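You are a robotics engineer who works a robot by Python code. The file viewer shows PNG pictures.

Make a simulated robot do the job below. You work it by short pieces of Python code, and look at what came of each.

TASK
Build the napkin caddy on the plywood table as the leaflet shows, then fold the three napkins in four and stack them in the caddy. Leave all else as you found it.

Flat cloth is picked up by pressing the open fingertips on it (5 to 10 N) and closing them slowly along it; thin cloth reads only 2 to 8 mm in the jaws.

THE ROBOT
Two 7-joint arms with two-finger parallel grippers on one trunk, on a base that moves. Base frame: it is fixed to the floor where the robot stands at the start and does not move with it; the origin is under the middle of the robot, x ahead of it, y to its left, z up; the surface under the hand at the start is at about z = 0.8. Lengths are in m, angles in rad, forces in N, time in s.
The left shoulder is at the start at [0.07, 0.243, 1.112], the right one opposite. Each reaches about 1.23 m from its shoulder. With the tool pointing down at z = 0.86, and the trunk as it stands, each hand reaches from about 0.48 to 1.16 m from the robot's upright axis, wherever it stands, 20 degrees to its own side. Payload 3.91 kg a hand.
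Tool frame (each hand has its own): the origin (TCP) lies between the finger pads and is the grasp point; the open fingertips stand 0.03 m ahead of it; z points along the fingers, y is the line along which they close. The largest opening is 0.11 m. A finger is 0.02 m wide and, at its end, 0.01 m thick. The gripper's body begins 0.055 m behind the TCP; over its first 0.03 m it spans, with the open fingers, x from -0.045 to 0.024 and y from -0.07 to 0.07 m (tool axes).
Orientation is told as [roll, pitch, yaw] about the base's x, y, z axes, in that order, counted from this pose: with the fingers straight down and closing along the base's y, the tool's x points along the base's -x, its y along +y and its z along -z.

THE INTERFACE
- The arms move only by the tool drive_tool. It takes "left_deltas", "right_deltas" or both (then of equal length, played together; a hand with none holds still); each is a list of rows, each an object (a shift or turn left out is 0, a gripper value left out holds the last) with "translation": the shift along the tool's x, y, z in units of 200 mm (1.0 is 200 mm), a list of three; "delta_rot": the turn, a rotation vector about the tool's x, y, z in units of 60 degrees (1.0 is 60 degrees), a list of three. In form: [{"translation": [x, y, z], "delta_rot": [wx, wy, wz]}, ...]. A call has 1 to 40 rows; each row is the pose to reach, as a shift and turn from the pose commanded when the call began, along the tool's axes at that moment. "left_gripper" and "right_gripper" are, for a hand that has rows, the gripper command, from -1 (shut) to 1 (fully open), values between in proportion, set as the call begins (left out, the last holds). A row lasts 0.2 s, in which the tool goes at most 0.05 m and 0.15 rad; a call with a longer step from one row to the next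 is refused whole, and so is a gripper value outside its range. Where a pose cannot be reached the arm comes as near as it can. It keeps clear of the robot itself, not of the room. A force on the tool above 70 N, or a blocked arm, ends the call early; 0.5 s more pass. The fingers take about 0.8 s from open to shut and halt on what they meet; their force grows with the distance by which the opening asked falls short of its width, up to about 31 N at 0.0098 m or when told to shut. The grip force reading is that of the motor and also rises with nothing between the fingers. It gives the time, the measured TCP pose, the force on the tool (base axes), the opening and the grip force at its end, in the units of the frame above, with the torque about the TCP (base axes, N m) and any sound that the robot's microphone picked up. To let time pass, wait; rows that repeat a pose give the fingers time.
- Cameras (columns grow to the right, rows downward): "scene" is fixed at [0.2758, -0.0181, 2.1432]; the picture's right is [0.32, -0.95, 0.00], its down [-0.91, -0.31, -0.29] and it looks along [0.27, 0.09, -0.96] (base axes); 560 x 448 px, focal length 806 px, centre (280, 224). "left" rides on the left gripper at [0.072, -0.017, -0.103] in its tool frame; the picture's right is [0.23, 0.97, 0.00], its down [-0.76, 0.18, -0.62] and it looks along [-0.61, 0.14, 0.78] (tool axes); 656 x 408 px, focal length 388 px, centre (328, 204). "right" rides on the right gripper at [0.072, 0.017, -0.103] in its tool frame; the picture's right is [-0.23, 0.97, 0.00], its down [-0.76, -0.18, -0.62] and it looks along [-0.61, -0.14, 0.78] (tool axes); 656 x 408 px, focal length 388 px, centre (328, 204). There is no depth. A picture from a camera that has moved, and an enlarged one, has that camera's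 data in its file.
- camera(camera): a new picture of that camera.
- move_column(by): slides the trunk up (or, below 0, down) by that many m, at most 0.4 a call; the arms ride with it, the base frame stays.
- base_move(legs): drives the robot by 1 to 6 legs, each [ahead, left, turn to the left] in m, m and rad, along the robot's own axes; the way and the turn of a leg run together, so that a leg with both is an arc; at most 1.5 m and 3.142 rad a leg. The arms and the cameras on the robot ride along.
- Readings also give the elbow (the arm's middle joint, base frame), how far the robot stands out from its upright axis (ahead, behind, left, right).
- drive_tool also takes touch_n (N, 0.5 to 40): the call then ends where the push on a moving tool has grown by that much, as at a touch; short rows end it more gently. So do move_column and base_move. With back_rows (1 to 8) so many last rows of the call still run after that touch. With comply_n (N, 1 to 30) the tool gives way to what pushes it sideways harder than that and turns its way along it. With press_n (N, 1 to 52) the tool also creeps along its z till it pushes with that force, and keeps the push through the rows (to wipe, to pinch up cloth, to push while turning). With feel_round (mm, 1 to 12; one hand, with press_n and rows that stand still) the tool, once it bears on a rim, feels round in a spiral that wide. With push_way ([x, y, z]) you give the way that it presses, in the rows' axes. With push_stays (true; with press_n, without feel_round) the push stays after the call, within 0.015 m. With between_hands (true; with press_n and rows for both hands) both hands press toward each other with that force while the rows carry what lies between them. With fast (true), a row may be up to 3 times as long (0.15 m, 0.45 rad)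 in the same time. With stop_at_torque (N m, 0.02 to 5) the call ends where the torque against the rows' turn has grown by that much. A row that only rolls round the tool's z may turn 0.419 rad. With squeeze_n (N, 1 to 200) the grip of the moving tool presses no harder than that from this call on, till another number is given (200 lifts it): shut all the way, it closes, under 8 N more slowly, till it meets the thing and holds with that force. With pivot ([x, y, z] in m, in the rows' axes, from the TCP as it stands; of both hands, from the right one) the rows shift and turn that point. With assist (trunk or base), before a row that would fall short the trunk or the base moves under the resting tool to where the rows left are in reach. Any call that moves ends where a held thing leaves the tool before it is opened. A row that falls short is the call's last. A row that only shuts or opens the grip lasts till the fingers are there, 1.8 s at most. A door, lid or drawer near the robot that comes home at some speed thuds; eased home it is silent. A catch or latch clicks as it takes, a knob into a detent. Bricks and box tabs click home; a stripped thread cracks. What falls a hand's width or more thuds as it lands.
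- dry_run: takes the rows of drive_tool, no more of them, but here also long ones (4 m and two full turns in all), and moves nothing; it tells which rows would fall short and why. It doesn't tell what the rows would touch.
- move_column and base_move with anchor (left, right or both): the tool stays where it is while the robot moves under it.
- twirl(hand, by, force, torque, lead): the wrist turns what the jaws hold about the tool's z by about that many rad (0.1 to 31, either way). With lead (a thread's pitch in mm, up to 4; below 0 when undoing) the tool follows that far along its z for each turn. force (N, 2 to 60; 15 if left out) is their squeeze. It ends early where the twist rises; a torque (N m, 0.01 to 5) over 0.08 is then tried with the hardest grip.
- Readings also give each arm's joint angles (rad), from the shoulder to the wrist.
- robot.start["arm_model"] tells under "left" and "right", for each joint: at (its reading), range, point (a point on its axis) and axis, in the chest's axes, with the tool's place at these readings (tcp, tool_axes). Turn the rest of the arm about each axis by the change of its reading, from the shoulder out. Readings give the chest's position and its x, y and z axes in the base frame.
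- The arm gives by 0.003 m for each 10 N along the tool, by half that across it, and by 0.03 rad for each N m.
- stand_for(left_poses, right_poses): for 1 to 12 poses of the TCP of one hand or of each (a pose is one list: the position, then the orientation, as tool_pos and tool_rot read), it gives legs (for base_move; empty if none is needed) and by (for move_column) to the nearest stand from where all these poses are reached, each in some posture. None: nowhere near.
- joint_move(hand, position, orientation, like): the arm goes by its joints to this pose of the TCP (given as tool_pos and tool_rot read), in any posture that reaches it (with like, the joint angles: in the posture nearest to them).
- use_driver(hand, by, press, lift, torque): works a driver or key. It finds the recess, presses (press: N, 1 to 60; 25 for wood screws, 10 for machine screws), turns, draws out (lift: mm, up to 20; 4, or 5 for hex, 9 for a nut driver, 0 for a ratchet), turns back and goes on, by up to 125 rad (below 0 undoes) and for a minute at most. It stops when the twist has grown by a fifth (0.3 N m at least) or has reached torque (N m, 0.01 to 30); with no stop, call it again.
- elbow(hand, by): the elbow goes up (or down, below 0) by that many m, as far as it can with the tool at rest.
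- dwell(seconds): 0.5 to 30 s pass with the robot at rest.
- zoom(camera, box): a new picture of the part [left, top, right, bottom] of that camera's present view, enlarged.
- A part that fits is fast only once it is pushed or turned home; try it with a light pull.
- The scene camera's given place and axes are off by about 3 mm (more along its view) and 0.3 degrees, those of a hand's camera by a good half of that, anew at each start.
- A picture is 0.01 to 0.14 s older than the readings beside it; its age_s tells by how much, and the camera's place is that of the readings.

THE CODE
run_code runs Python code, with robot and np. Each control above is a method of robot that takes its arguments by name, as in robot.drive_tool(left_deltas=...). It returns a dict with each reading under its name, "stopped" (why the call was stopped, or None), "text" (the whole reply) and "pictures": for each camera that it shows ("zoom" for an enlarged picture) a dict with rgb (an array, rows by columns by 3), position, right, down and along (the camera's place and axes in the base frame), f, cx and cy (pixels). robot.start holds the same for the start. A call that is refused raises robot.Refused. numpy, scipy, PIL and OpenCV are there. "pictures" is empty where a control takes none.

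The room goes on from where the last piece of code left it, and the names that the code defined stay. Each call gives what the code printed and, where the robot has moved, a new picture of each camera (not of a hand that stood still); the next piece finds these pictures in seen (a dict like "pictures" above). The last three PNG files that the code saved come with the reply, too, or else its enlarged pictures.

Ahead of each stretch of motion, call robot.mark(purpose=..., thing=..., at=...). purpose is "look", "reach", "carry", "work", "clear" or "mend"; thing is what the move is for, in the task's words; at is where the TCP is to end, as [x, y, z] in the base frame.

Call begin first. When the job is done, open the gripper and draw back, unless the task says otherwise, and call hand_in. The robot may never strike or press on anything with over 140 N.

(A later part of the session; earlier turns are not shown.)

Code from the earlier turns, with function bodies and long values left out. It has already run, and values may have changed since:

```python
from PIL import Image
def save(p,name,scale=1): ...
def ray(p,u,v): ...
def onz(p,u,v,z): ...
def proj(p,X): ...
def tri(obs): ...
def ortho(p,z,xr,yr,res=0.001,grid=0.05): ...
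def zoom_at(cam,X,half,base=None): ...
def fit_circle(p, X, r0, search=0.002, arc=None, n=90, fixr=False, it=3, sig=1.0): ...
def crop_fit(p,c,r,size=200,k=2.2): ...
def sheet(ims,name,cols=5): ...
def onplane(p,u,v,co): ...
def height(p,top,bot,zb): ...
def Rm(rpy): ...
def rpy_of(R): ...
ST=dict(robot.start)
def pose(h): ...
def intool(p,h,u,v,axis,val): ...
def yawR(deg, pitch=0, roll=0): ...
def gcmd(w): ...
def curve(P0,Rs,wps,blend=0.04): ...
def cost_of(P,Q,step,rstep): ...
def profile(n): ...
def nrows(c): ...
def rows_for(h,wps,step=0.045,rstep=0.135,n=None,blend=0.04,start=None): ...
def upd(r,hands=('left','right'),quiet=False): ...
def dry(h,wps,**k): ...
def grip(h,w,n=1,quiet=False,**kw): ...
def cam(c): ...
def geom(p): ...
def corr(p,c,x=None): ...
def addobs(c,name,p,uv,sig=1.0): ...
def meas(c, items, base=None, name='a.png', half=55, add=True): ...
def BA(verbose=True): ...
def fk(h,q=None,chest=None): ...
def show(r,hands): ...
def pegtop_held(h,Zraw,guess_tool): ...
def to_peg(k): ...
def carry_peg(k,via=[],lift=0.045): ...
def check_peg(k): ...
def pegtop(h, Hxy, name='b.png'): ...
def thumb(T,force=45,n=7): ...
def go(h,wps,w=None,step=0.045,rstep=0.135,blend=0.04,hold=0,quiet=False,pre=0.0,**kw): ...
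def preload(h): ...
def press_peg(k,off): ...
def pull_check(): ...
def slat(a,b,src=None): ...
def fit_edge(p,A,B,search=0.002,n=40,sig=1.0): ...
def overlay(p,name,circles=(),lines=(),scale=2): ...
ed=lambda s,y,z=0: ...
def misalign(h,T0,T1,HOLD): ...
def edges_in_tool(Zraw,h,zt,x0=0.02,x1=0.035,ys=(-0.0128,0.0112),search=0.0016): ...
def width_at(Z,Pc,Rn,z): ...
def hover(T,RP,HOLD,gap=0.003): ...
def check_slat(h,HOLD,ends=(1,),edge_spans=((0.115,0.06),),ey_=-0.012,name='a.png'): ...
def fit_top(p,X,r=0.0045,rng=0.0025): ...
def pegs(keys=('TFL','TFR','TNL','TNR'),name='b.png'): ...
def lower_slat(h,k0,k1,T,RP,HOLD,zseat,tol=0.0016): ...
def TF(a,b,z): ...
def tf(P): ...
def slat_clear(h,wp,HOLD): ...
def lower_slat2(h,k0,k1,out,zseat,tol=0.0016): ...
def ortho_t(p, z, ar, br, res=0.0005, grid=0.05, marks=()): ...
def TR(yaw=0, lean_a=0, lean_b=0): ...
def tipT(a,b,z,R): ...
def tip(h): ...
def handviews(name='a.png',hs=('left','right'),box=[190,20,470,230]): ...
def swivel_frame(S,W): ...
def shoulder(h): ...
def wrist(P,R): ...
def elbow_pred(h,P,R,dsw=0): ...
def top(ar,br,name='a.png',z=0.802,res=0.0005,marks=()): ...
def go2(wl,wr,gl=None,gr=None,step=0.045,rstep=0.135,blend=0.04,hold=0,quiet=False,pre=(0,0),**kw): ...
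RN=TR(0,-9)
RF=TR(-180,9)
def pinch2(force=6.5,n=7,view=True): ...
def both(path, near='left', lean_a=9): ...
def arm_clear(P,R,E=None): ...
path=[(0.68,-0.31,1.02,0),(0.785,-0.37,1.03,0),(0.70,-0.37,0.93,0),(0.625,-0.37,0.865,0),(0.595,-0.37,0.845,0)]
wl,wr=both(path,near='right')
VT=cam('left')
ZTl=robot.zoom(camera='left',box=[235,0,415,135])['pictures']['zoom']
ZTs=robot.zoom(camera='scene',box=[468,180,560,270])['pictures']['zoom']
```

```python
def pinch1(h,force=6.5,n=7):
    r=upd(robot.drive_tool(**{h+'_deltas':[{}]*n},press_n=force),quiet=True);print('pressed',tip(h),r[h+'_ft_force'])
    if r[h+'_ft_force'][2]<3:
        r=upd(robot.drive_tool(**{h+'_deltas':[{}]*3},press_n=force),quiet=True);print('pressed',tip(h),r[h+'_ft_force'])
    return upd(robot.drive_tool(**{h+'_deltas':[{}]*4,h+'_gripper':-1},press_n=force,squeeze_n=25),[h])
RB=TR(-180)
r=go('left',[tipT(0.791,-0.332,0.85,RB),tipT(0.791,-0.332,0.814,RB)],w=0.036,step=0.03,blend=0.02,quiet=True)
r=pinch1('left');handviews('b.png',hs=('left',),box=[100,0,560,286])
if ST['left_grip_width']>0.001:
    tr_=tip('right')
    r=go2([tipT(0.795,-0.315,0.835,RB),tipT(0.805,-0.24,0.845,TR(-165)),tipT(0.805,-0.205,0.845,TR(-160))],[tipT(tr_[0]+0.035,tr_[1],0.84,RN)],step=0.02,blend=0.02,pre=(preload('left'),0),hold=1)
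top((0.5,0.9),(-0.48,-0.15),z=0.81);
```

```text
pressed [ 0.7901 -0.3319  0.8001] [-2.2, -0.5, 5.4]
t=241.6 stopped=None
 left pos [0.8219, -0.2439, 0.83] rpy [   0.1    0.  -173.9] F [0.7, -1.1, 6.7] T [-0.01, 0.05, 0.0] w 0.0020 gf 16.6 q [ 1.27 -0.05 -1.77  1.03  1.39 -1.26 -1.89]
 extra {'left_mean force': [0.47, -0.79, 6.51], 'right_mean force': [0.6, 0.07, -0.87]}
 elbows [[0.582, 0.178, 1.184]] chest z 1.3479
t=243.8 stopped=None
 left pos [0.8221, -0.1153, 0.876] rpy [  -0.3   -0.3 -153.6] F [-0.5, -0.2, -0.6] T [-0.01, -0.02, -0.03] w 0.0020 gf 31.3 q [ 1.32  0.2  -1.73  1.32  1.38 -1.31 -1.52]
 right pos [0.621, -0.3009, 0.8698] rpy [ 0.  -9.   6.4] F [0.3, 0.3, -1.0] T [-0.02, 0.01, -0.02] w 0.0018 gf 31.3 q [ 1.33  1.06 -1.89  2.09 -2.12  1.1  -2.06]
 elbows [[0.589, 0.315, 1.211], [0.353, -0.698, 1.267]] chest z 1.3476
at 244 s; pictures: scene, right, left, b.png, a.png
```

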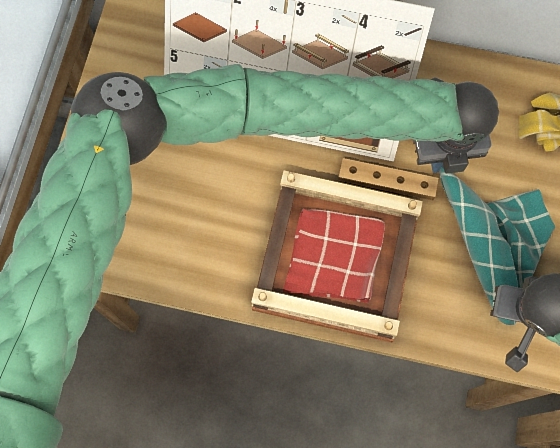

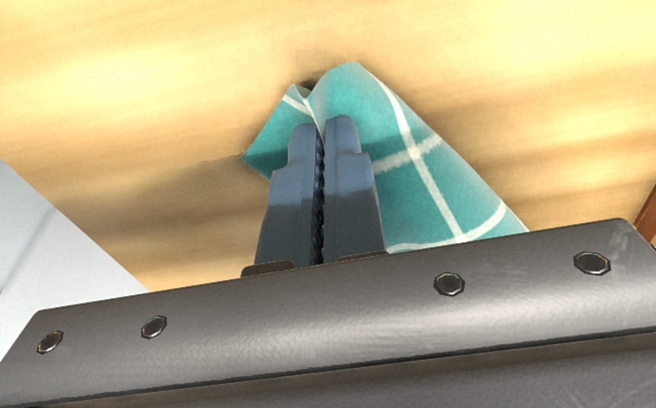

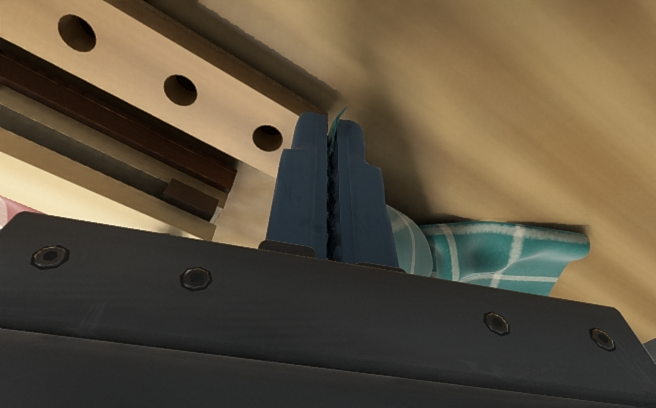

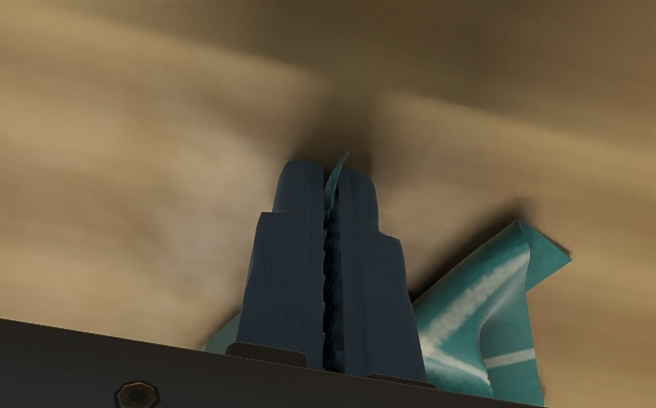

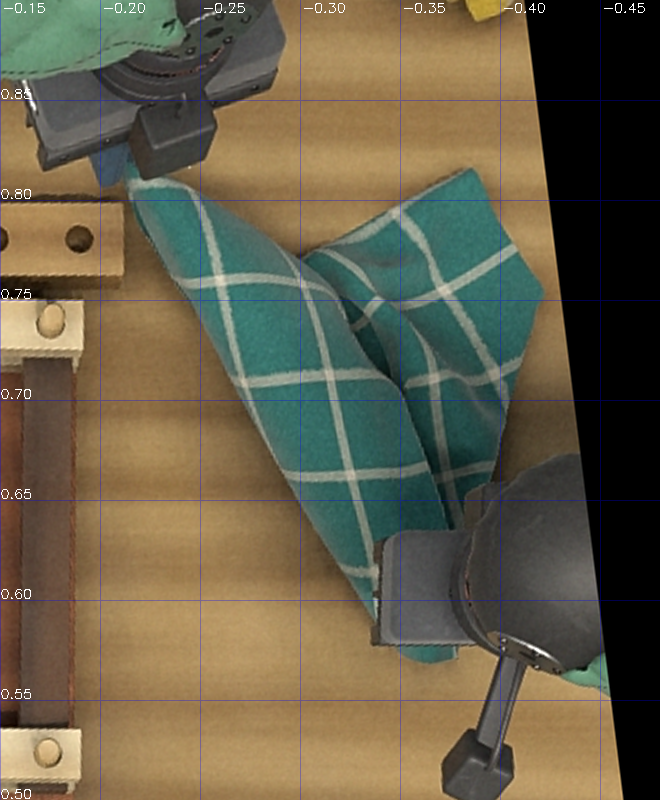

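```python
grip('right',0.036,quiet=True)
wl=[tipT(0.78,-0.25,0.98,TR(-140)),tipT(0.72,-0.29,1.23,TR(-90))]
wr=[tipT(0.575,-0.38,0.90,RN),tipT(0.575,-0.40,0.97,TR(20,-22,-5))]
go2(wl,wr,step=0.035,blend=0.04,dry=True);print([arm_clear(*w) for w in wr])
r=go2(wl,wr,step=0.035,blend=0.04,hold=3)
save(robot.zoom(camera='scene',box=[400,60,560,260])['pictures']['zoom'],'a.png',2)
save(cam('right'),'b.png',1.8)
```

```text
every row is in reach
[np.float64(0.123), np.float64(0.153)]
t=248.4 stopped=None
 left pos [0.7458, -0.2114, 1.2593] rpy [  0.2   0.2 -83.7] F [0.3, 0.4, -0.7] T [-0.04, 0.07, -0.04] w 0.0020 gf 30.9 q [ 1.66  0.13 -1.48  1.52  1.65 -1.67 -0.07]
 right pos [0.6043, -0.3385, 0.9981] rpy [ -3.4 -22.4  28.3] F [0.5, 0.4, -1.1] T [-0.06, 0.04, -0.03] w 0.0358 gf 0.0 q [ 1.48  1.29 -1.87  2.29 -2.15  1.02 -2.46]
 extra {'left_mean force': [0.25, 0.34, -0.47], 'right_mean force': [0.57, 0.34, -1.06]}
 elbows [[0.608, 0.276, 1.402], [0.251, -0.753, 1.321]] chest z 1.3473
at 249 s; pictures: scene, right, left, a.png, b.png
```

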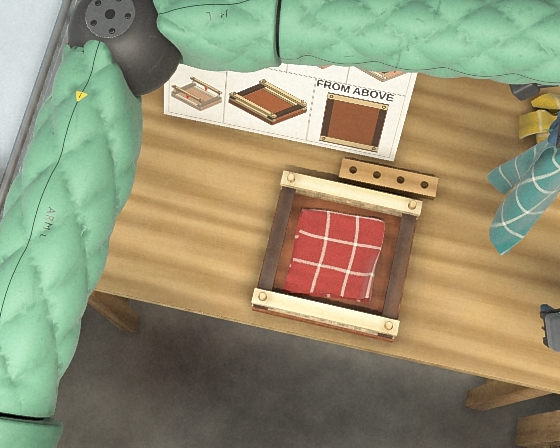

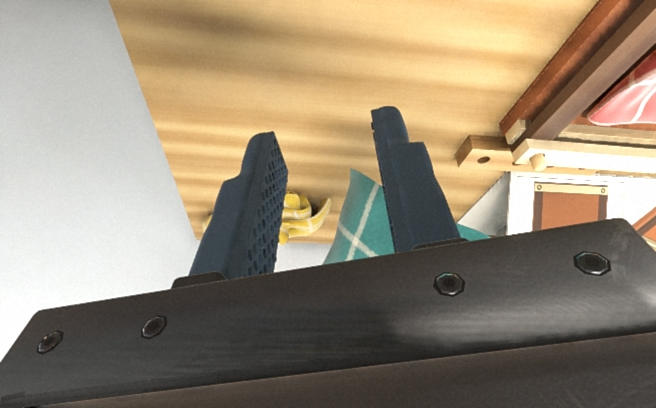

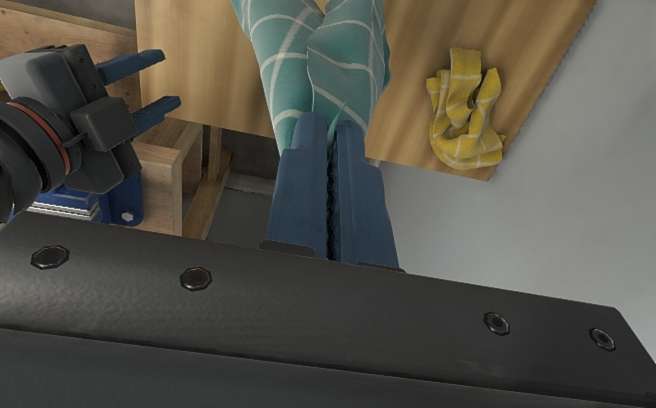

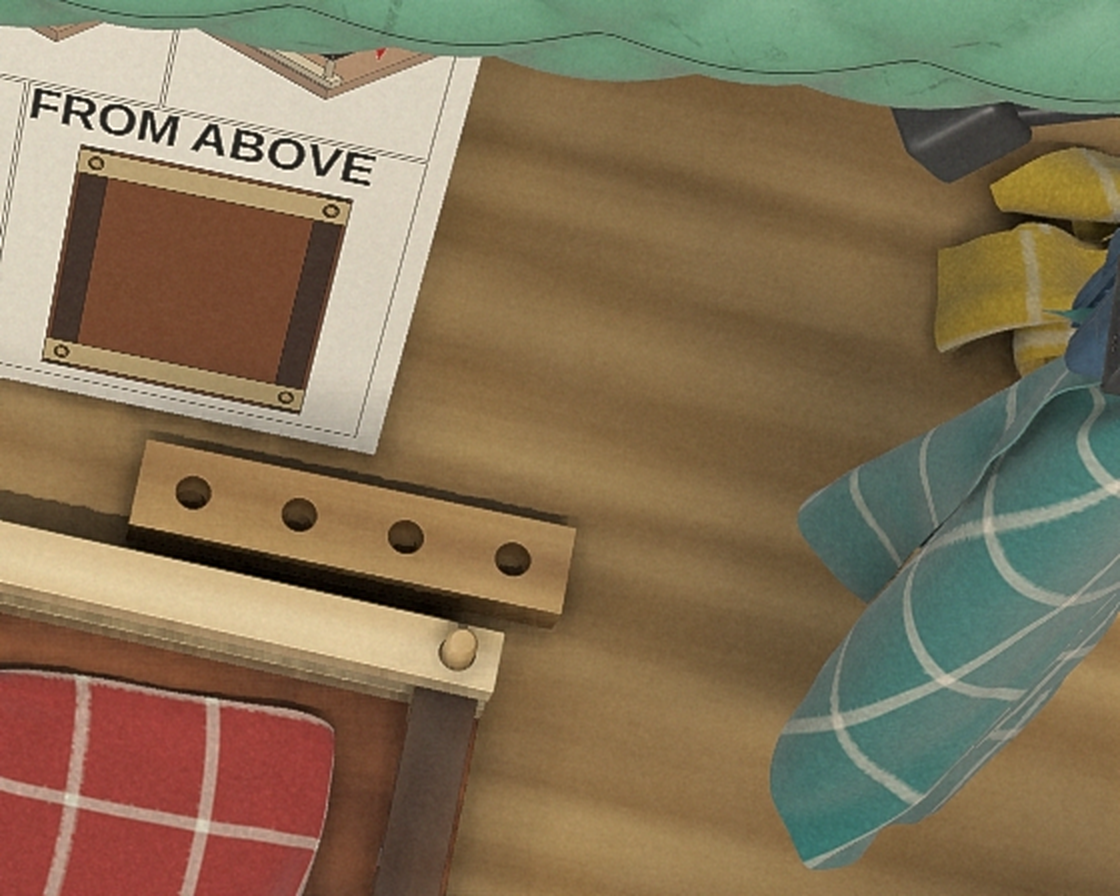

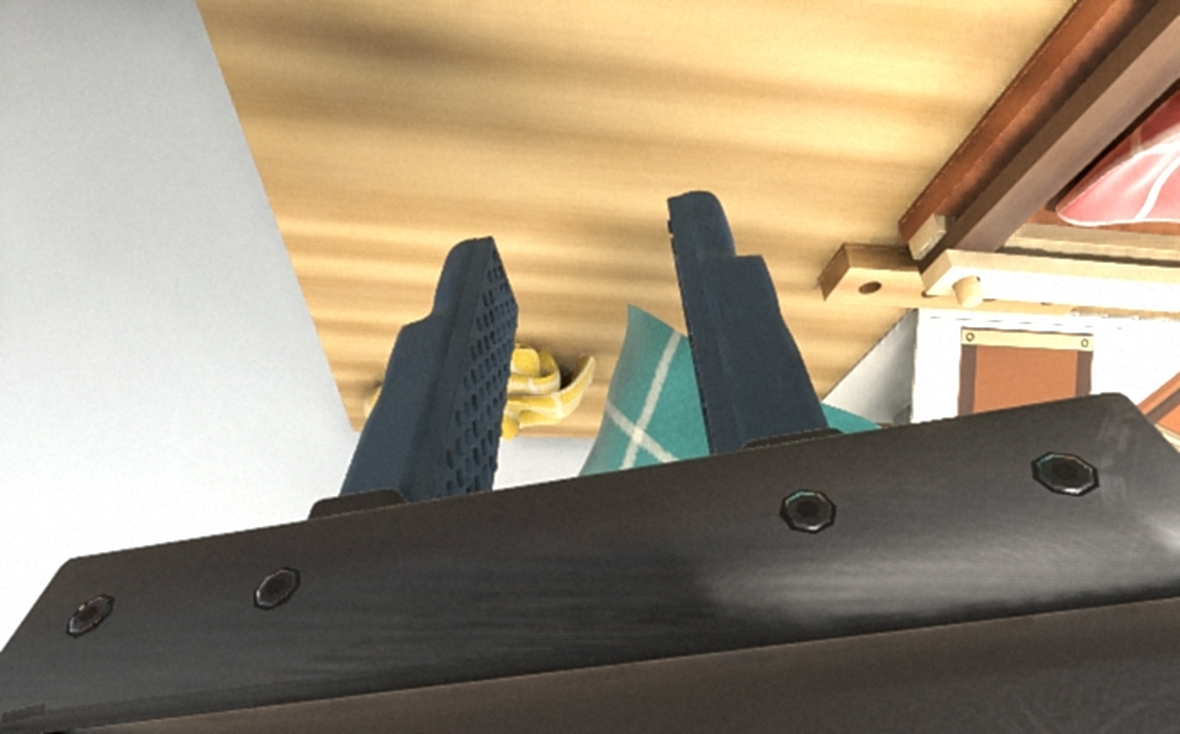

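```python
Hs=robot.zoom(camera='scene',box=[468,135,560,265])['pictures']['zoom'];save(Hs,'a.png',2)
Hl=robot.zoom(camera='left',box=[210,0,420,160])['pictures']['zoom'];save(Hl,'b.png',1.8)
Hr=robot.zoom(camera='right',box=[300,150,510,275])['pictures']['zoom'];save(Hr,'c.png',1.6)
Vr=corr(cam('right'),'right');Sc=corr(cam('scene'),'scene')
o_,d_=ray(Vr,350,169)
for z in (0.82,0.84,0.86,0.88,0.90,0.92,0.94):
    X=o_+d_*(z-o_[2])/d_[2];print(z,tf(X),np.round(proj(corr(Hs,'scene'),X)*2))
```

```text
0.82 [ 0.8088 -0.3338  0.82  ] [779. 347.]
0.84 [ 0.7799 -0.3408  0.84  ] [813. 434.]
0.86 [ 0.751  -0.3479  0.86  ] [848. 525.]
0.88 [ 0.7221 -0.3549  0.88  ] [885. 620.]
0.9 [ 0.6931 -0.3619  0.9   ] [924. 718.]
0.92 [ 0.6642 -0.369   0.92  ] [964. 822.]
0.94 [ 0.6353 -0.376   0.94  ] [1006.  929.]
at 251 s; pictures: a.png, b.png, c.png
```

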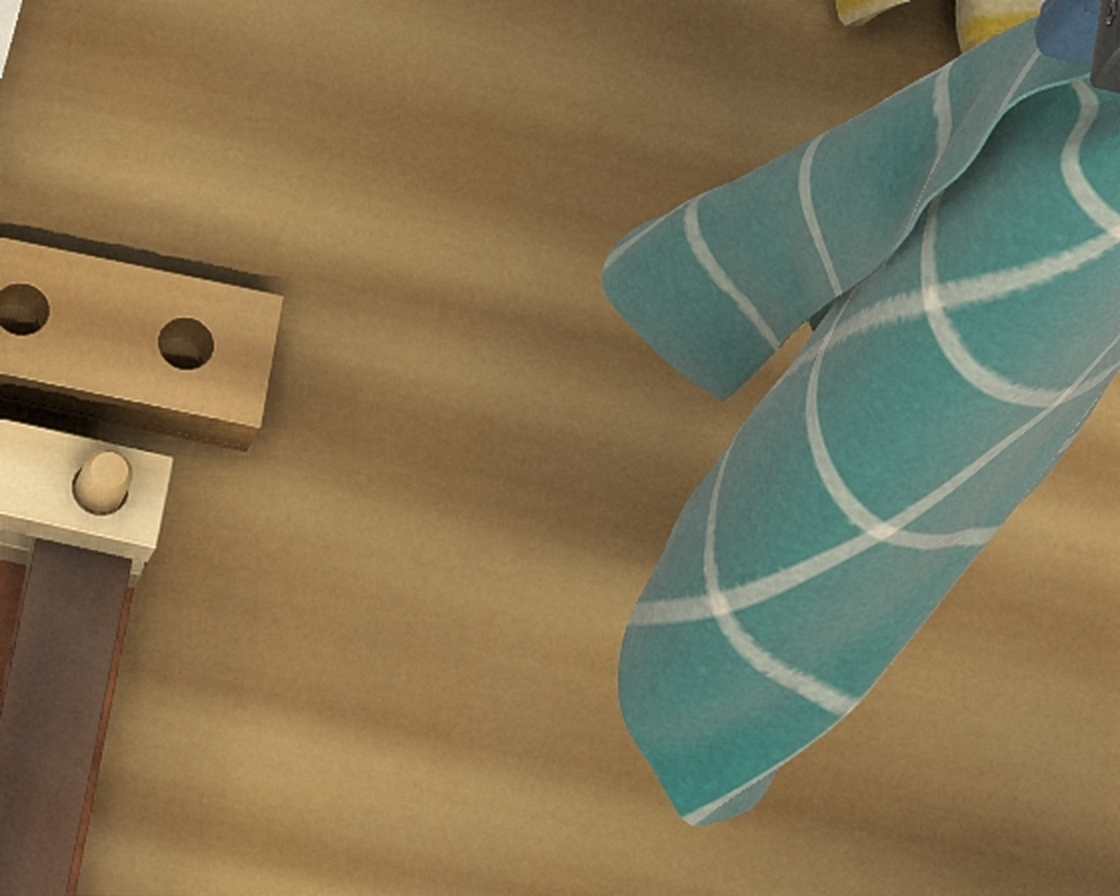

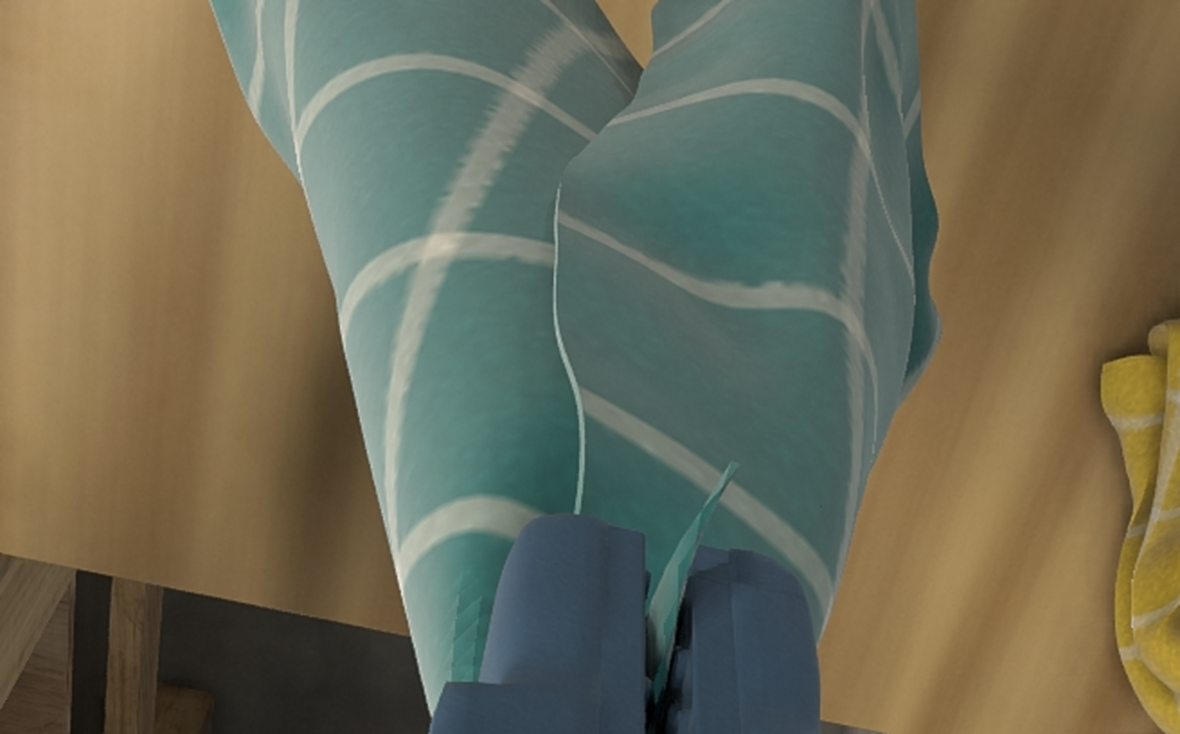

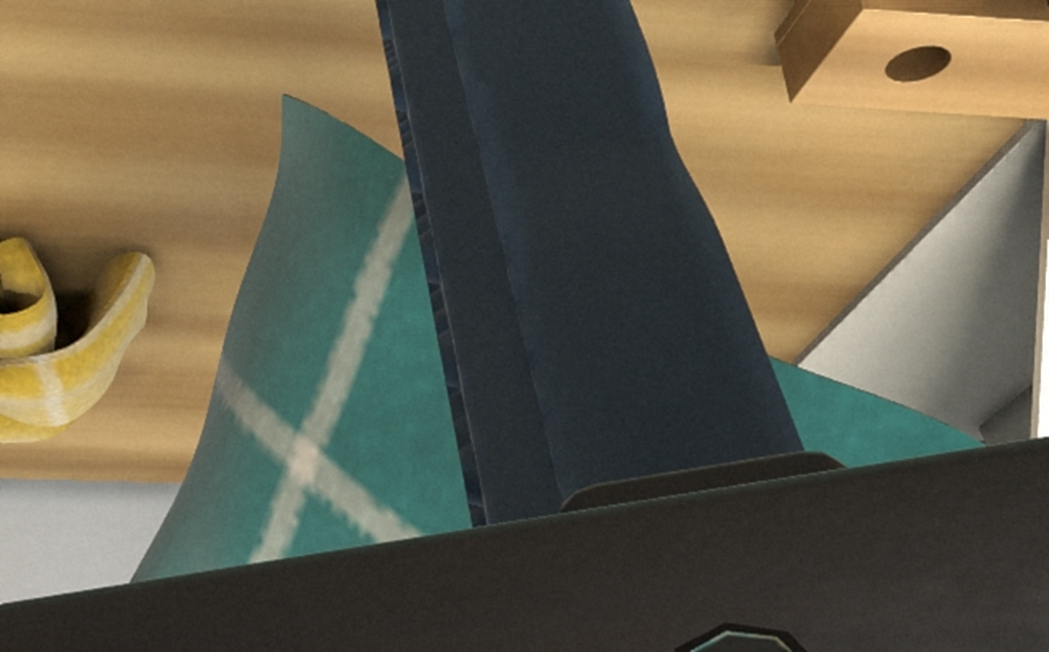

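```python
Hsc=corr(Hs,'scene');T0=pose('left')[0]+0.03*pose('left')[1][:,2]
def at_dist(p,u,v,O,d):
    o_,dd=ray(p,u,v);f=o_-O;b=f@dd;disc=b*b-(f@f-d*d);return o_+dd*(-b+np.sqrt(max(disc,0)))
for nm,uv,d in [('K1',(724,402),0.278),('edge 5th stripe',(780,345),0.235),('edge 4th',(840,295),0.186),('lobe tip',(604,275),0.283),('5th stripe left',(690,205),0.24),('near lobe bottom',(694,825),0.31),('near lobe left',(620,690),0.30)]:
    print(nm,tf(at_dist(Hsc,uv[0]/2,uv[1]/2,T0,d)))
print(tf(T0))
```

```text
K1 [ 0.7392 -0.2949  0.9521]
edge 5th stripe [ 0.7379 -0.2959  0.9952]
edge 4th [ 0.7319 -0.296   1.0438]
lobe tip [ 0.7637 -0.2641  0.9513]
5th stripe left [ 0.766  -0.2721  0.9949]
near lobe bottom [ 0.6476 -0.3077  0.9279]
near lobe left [ 0.6736 -0.2859  0.9327]
[ 0.7183 -0.2915  1.2293]
at 251 s; pictures: none, as the robot has not moved
```

```python
r=go2([tipT(0.66,-0.30,1.23,TR(-70)),tipT(0.545,-0.32,1.215,TR(-28))],[tipT(0.62,-0.50,1.0,TR(15,-10)),tipT(0.70,-0.525,0.99,TR(15,0))],step=0.025,rstep=0.09,blend=0.04,hold=2)
print(arm_clear(*pose('right'),ST['right_elbow']))
save(robot.zoom(camera='scene',box=[420,200,560,370])['pictures']['zoom'],'a.png',1.8)
```

```text
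t=254.3 stopped=None
 left pos [0.5767, -0.2586, 1.2444] rpy [ -0.1  -0.1 -21.7] F [0.1, 0.2, -0.7] T [-0.03, 0.04, -0.04] w 0.0020 gf 31.0 q [ 1.69  0.08 -1.51  1.8   1.7  -1.61  1.36]
 right pos [0.7524, -0.4451, 1.0202] rpy [-0.1  0.1 21.3] F [0.3, 0.2, -0.5] T [-0.02, 0.05, -0.01] w 0.0358 gf 0.1 q [ 1.58  1.12 -1.83  1.78 -1.63  1.32 -2.83]
 extra {'left_mean force': [0.01, 0.22, -0.69], 'right_mean force': [0.26, 0.08, -0.56]}
 elbows [[0.608, 0.247, 1.417], [0.34, -0.713, 1.342]] chest z 1.3483
0.202
at 254 s; pictures: scene, right, left, a.png
```

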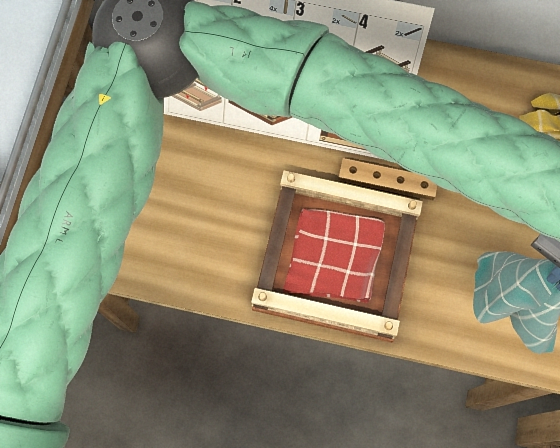

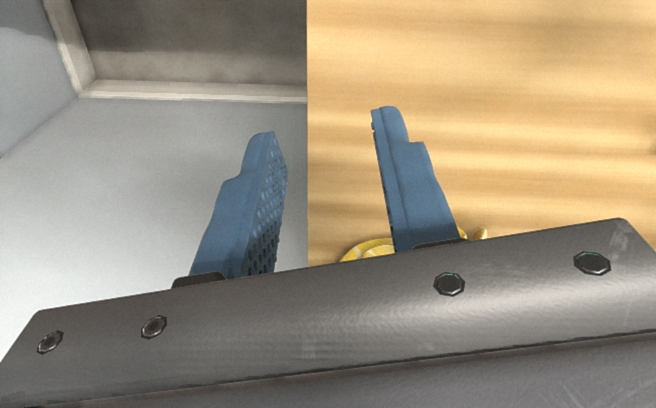

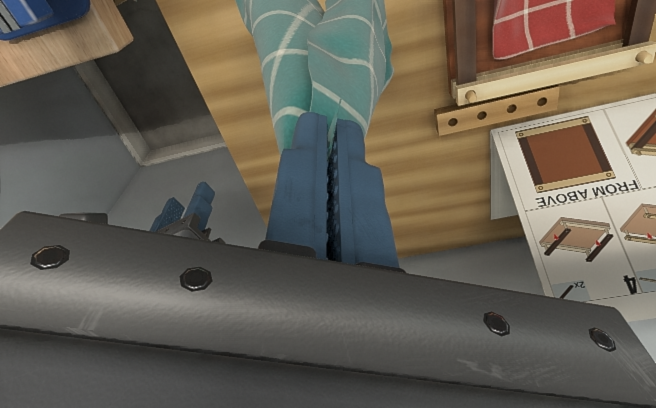

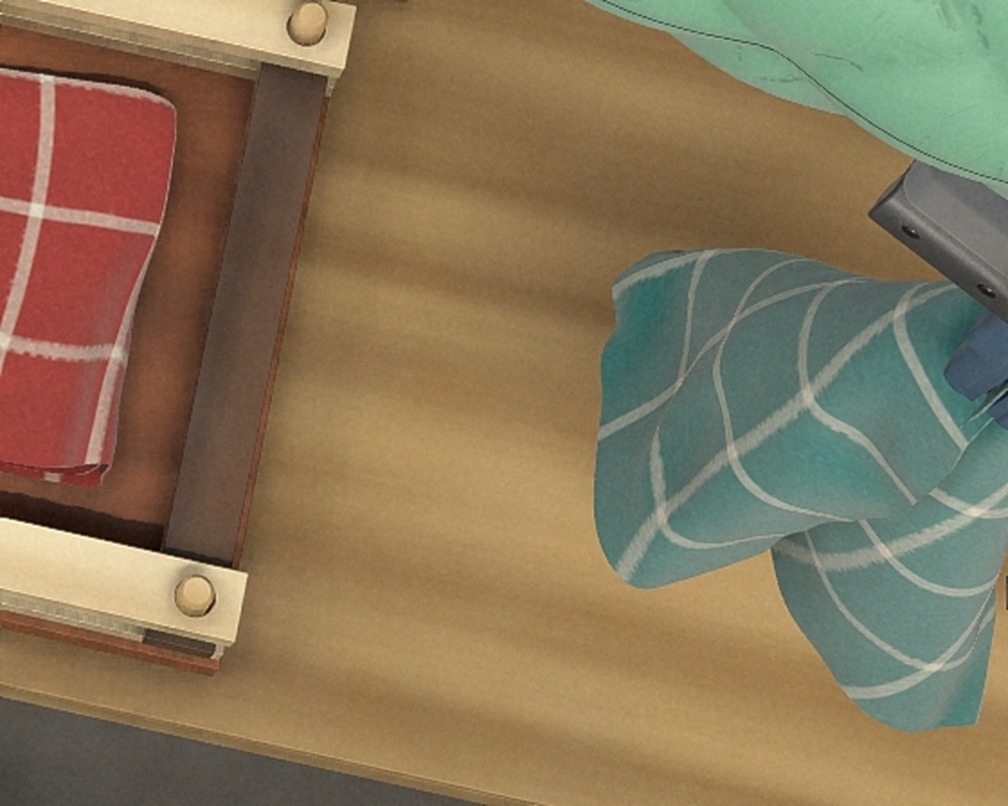

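```python
r=go('left',[tipT(0.56,-0.32,1.185,TR(-28)),tipT(0.84,-0.32,0.90,TR(-28))],step=0.025,blend=0.02,hold=1)
top((0.46,0.9),(-0.48,-0.15),z=0.805);
```

```text
t=260.4 stopped=None
 left pos [0.8702, -0.2254, 0.9296] rpy [ -0.2   0.  -21.8] F [-0.1, 0.2, -0.4] T [-0.04, 0.01, -0.04] w 0.0020 gf 30.9 q [ 1.38 -0.02 -1.71  1.04  1.47 -1.34  0.71]
 elbows [[0.599, 0.195, 1.241]] chest z 1.3478
at 260 s; pictures: scene, left, a.png
```

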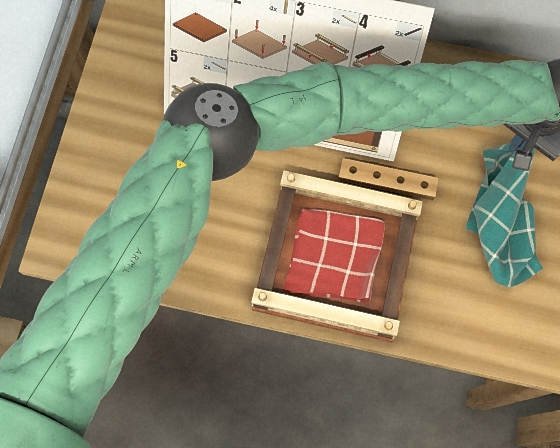

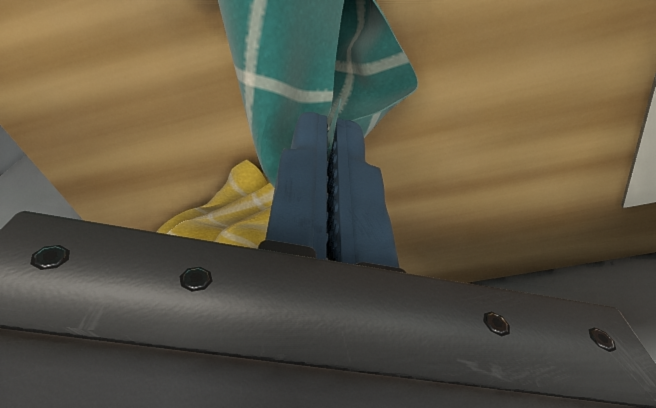

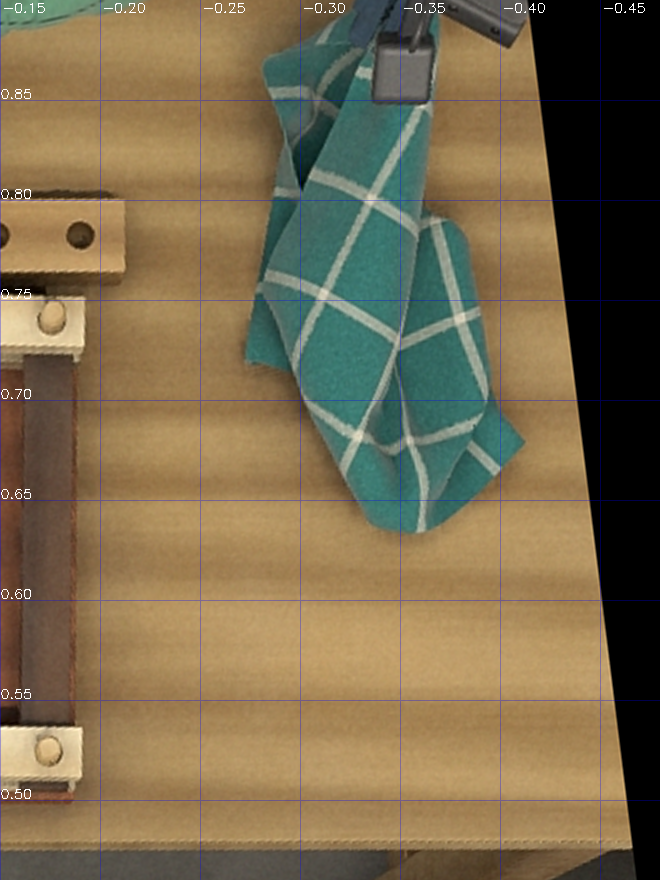

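```python
Hs=robot.zoom(camera='scene',box=[445,130,560,222])['pictures']['zoom'];save(Hs,'a.png',2)
Hs2=robot.zoom(camera='scene',box=[445,200,560,292])['pictures']['zoom'];save(Hs2,'b.png',2)
save(robot.zoom(camera='left',box=[200,0,460,190])['pictures']['zoom'],'c.png',1.5)
```

```text
at 260 s; pictures: a.png, b.png, c.png
```

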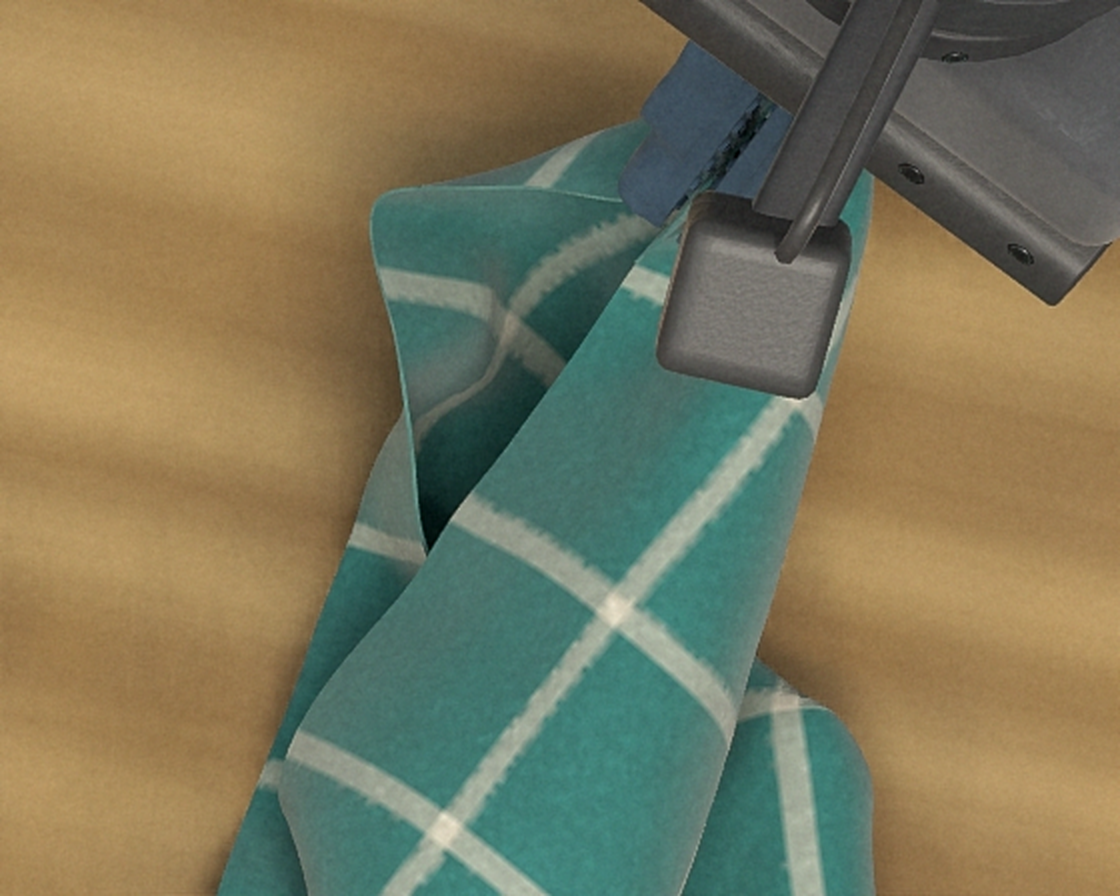

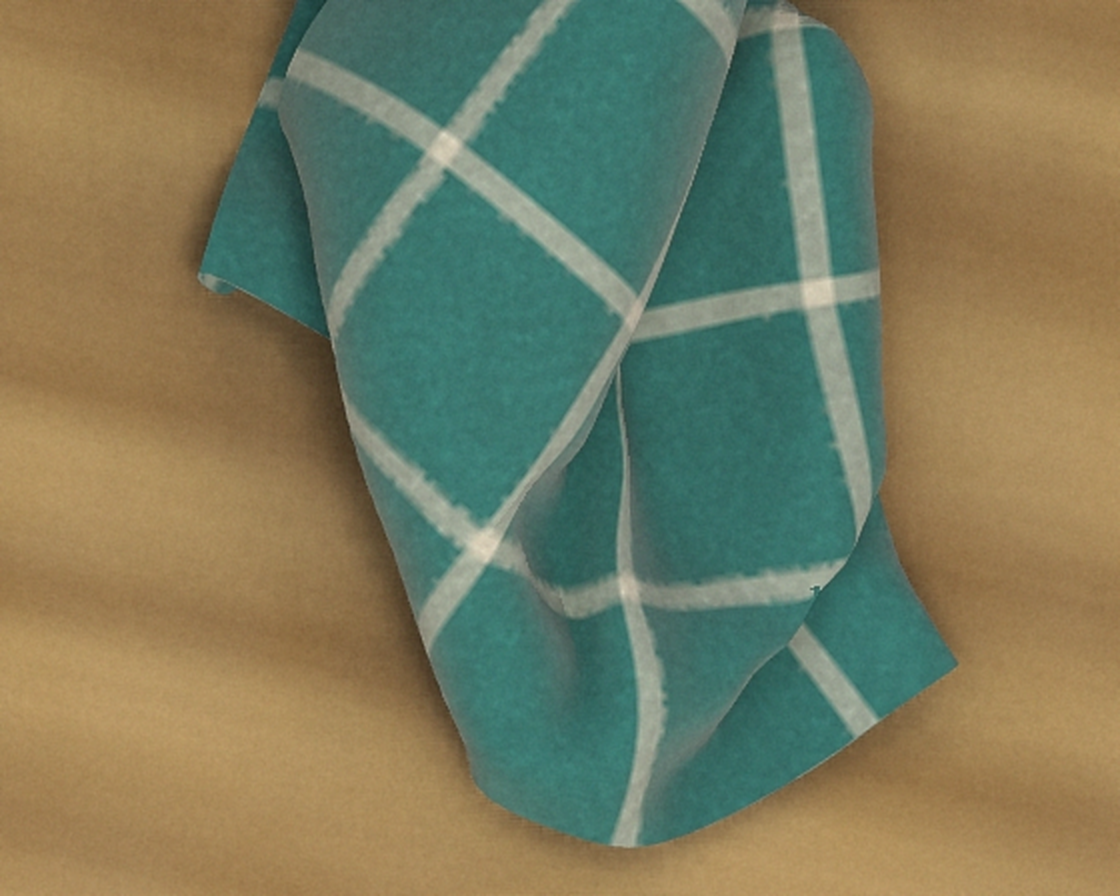

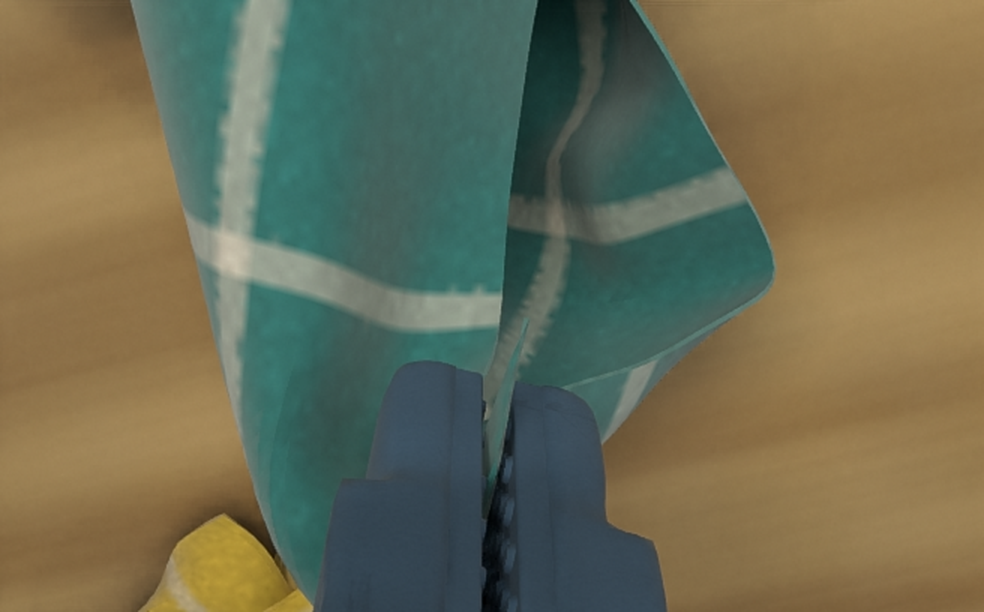

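```python
import inspect
print(tf(tip('left')), tf(tip('right')))
p=cam('scene'); save(p,'scene.png',2)
```

```text
[ 0.8005 -0.409   0.8996] [ 0.6377 -0.5983  0.9899]
at 260 s; pictures: scene.png
```

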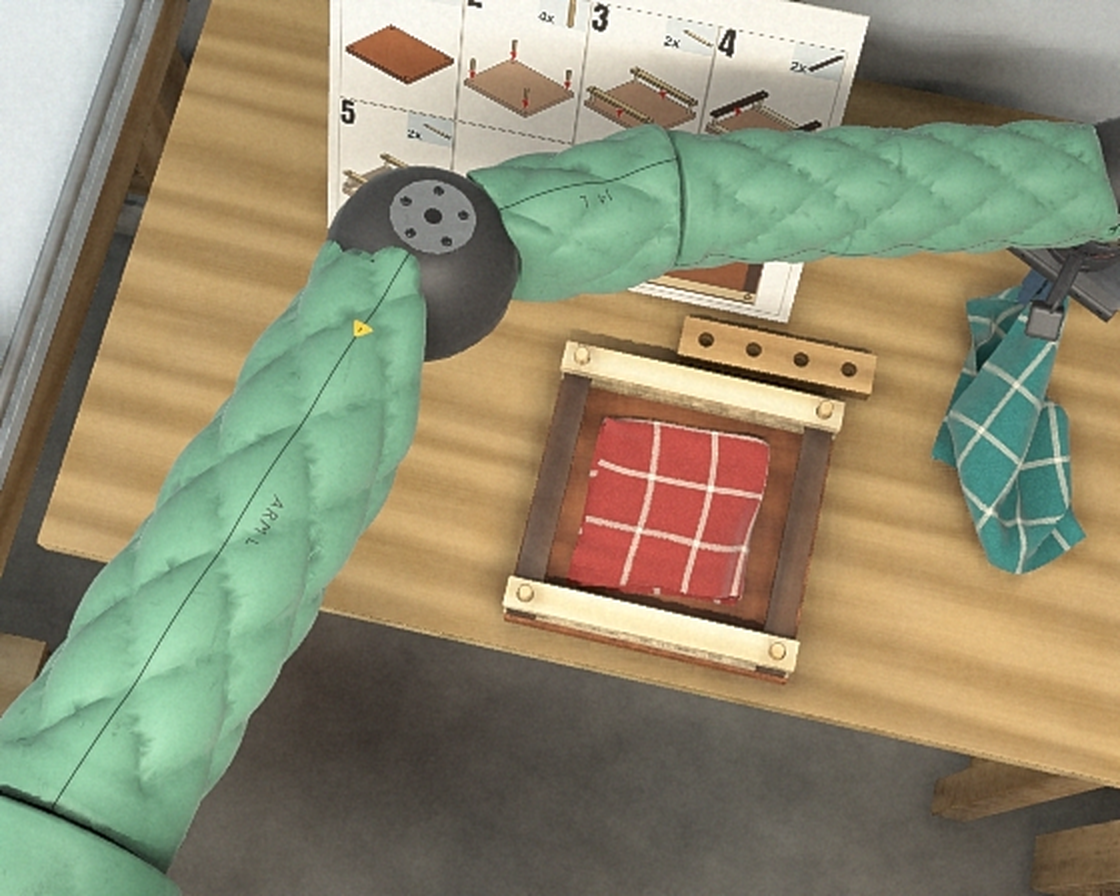

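```python
print(tip('left'),tip('right'))
top((0.58,0.92),(-0.45,-0.2),'a.png',res=0.0004)
save(cam('left'),'l.png',1.6);save(cam('right'),'r.png',1.6)
print(ST['left_joints'] if 'left_joints' in ST else ST.keys())
```

```text
[ 0.8403 -0.3192  0.8996] [ 0.6992 -0.5251  0.9899]
dict_keys(['stopped', 'text', 't', 'left_tool_pos', 'left_tool_rot', 'left_ft_force', 'left_torque', 'left_grip_width', 'left_grasp_force', 'left_joint angles', 'left_elbow', 'right_tool_pos', 'right_tool_rot', 'right_ft_force', 'right_torque', 'right_grip_width', 'right_grasp_force', 'right_joint angles', 'right_elbow', 'trunk travel left (down, up)', 'robot x, y, heading', 'stands out', 'chest position', 'chest axes', 'pictures', 'arm_model', "right joints allow a turn about the tool's z of", 'the right forearm leant on something, up to 27 N', 'stops so far', 'stopped in row 6 (right hand)', 'left_mean force', 'right_mean force', 'stopped in row 7 (right hand)', 'stopped in row 13 (right hand)', 'stopped in row 11 (right hand)', "left joints allow a turn about the tool's z of", 'stopped in row 8 (left hand)'])
at 260 s; pictures: a.png, l.png, r.png
```

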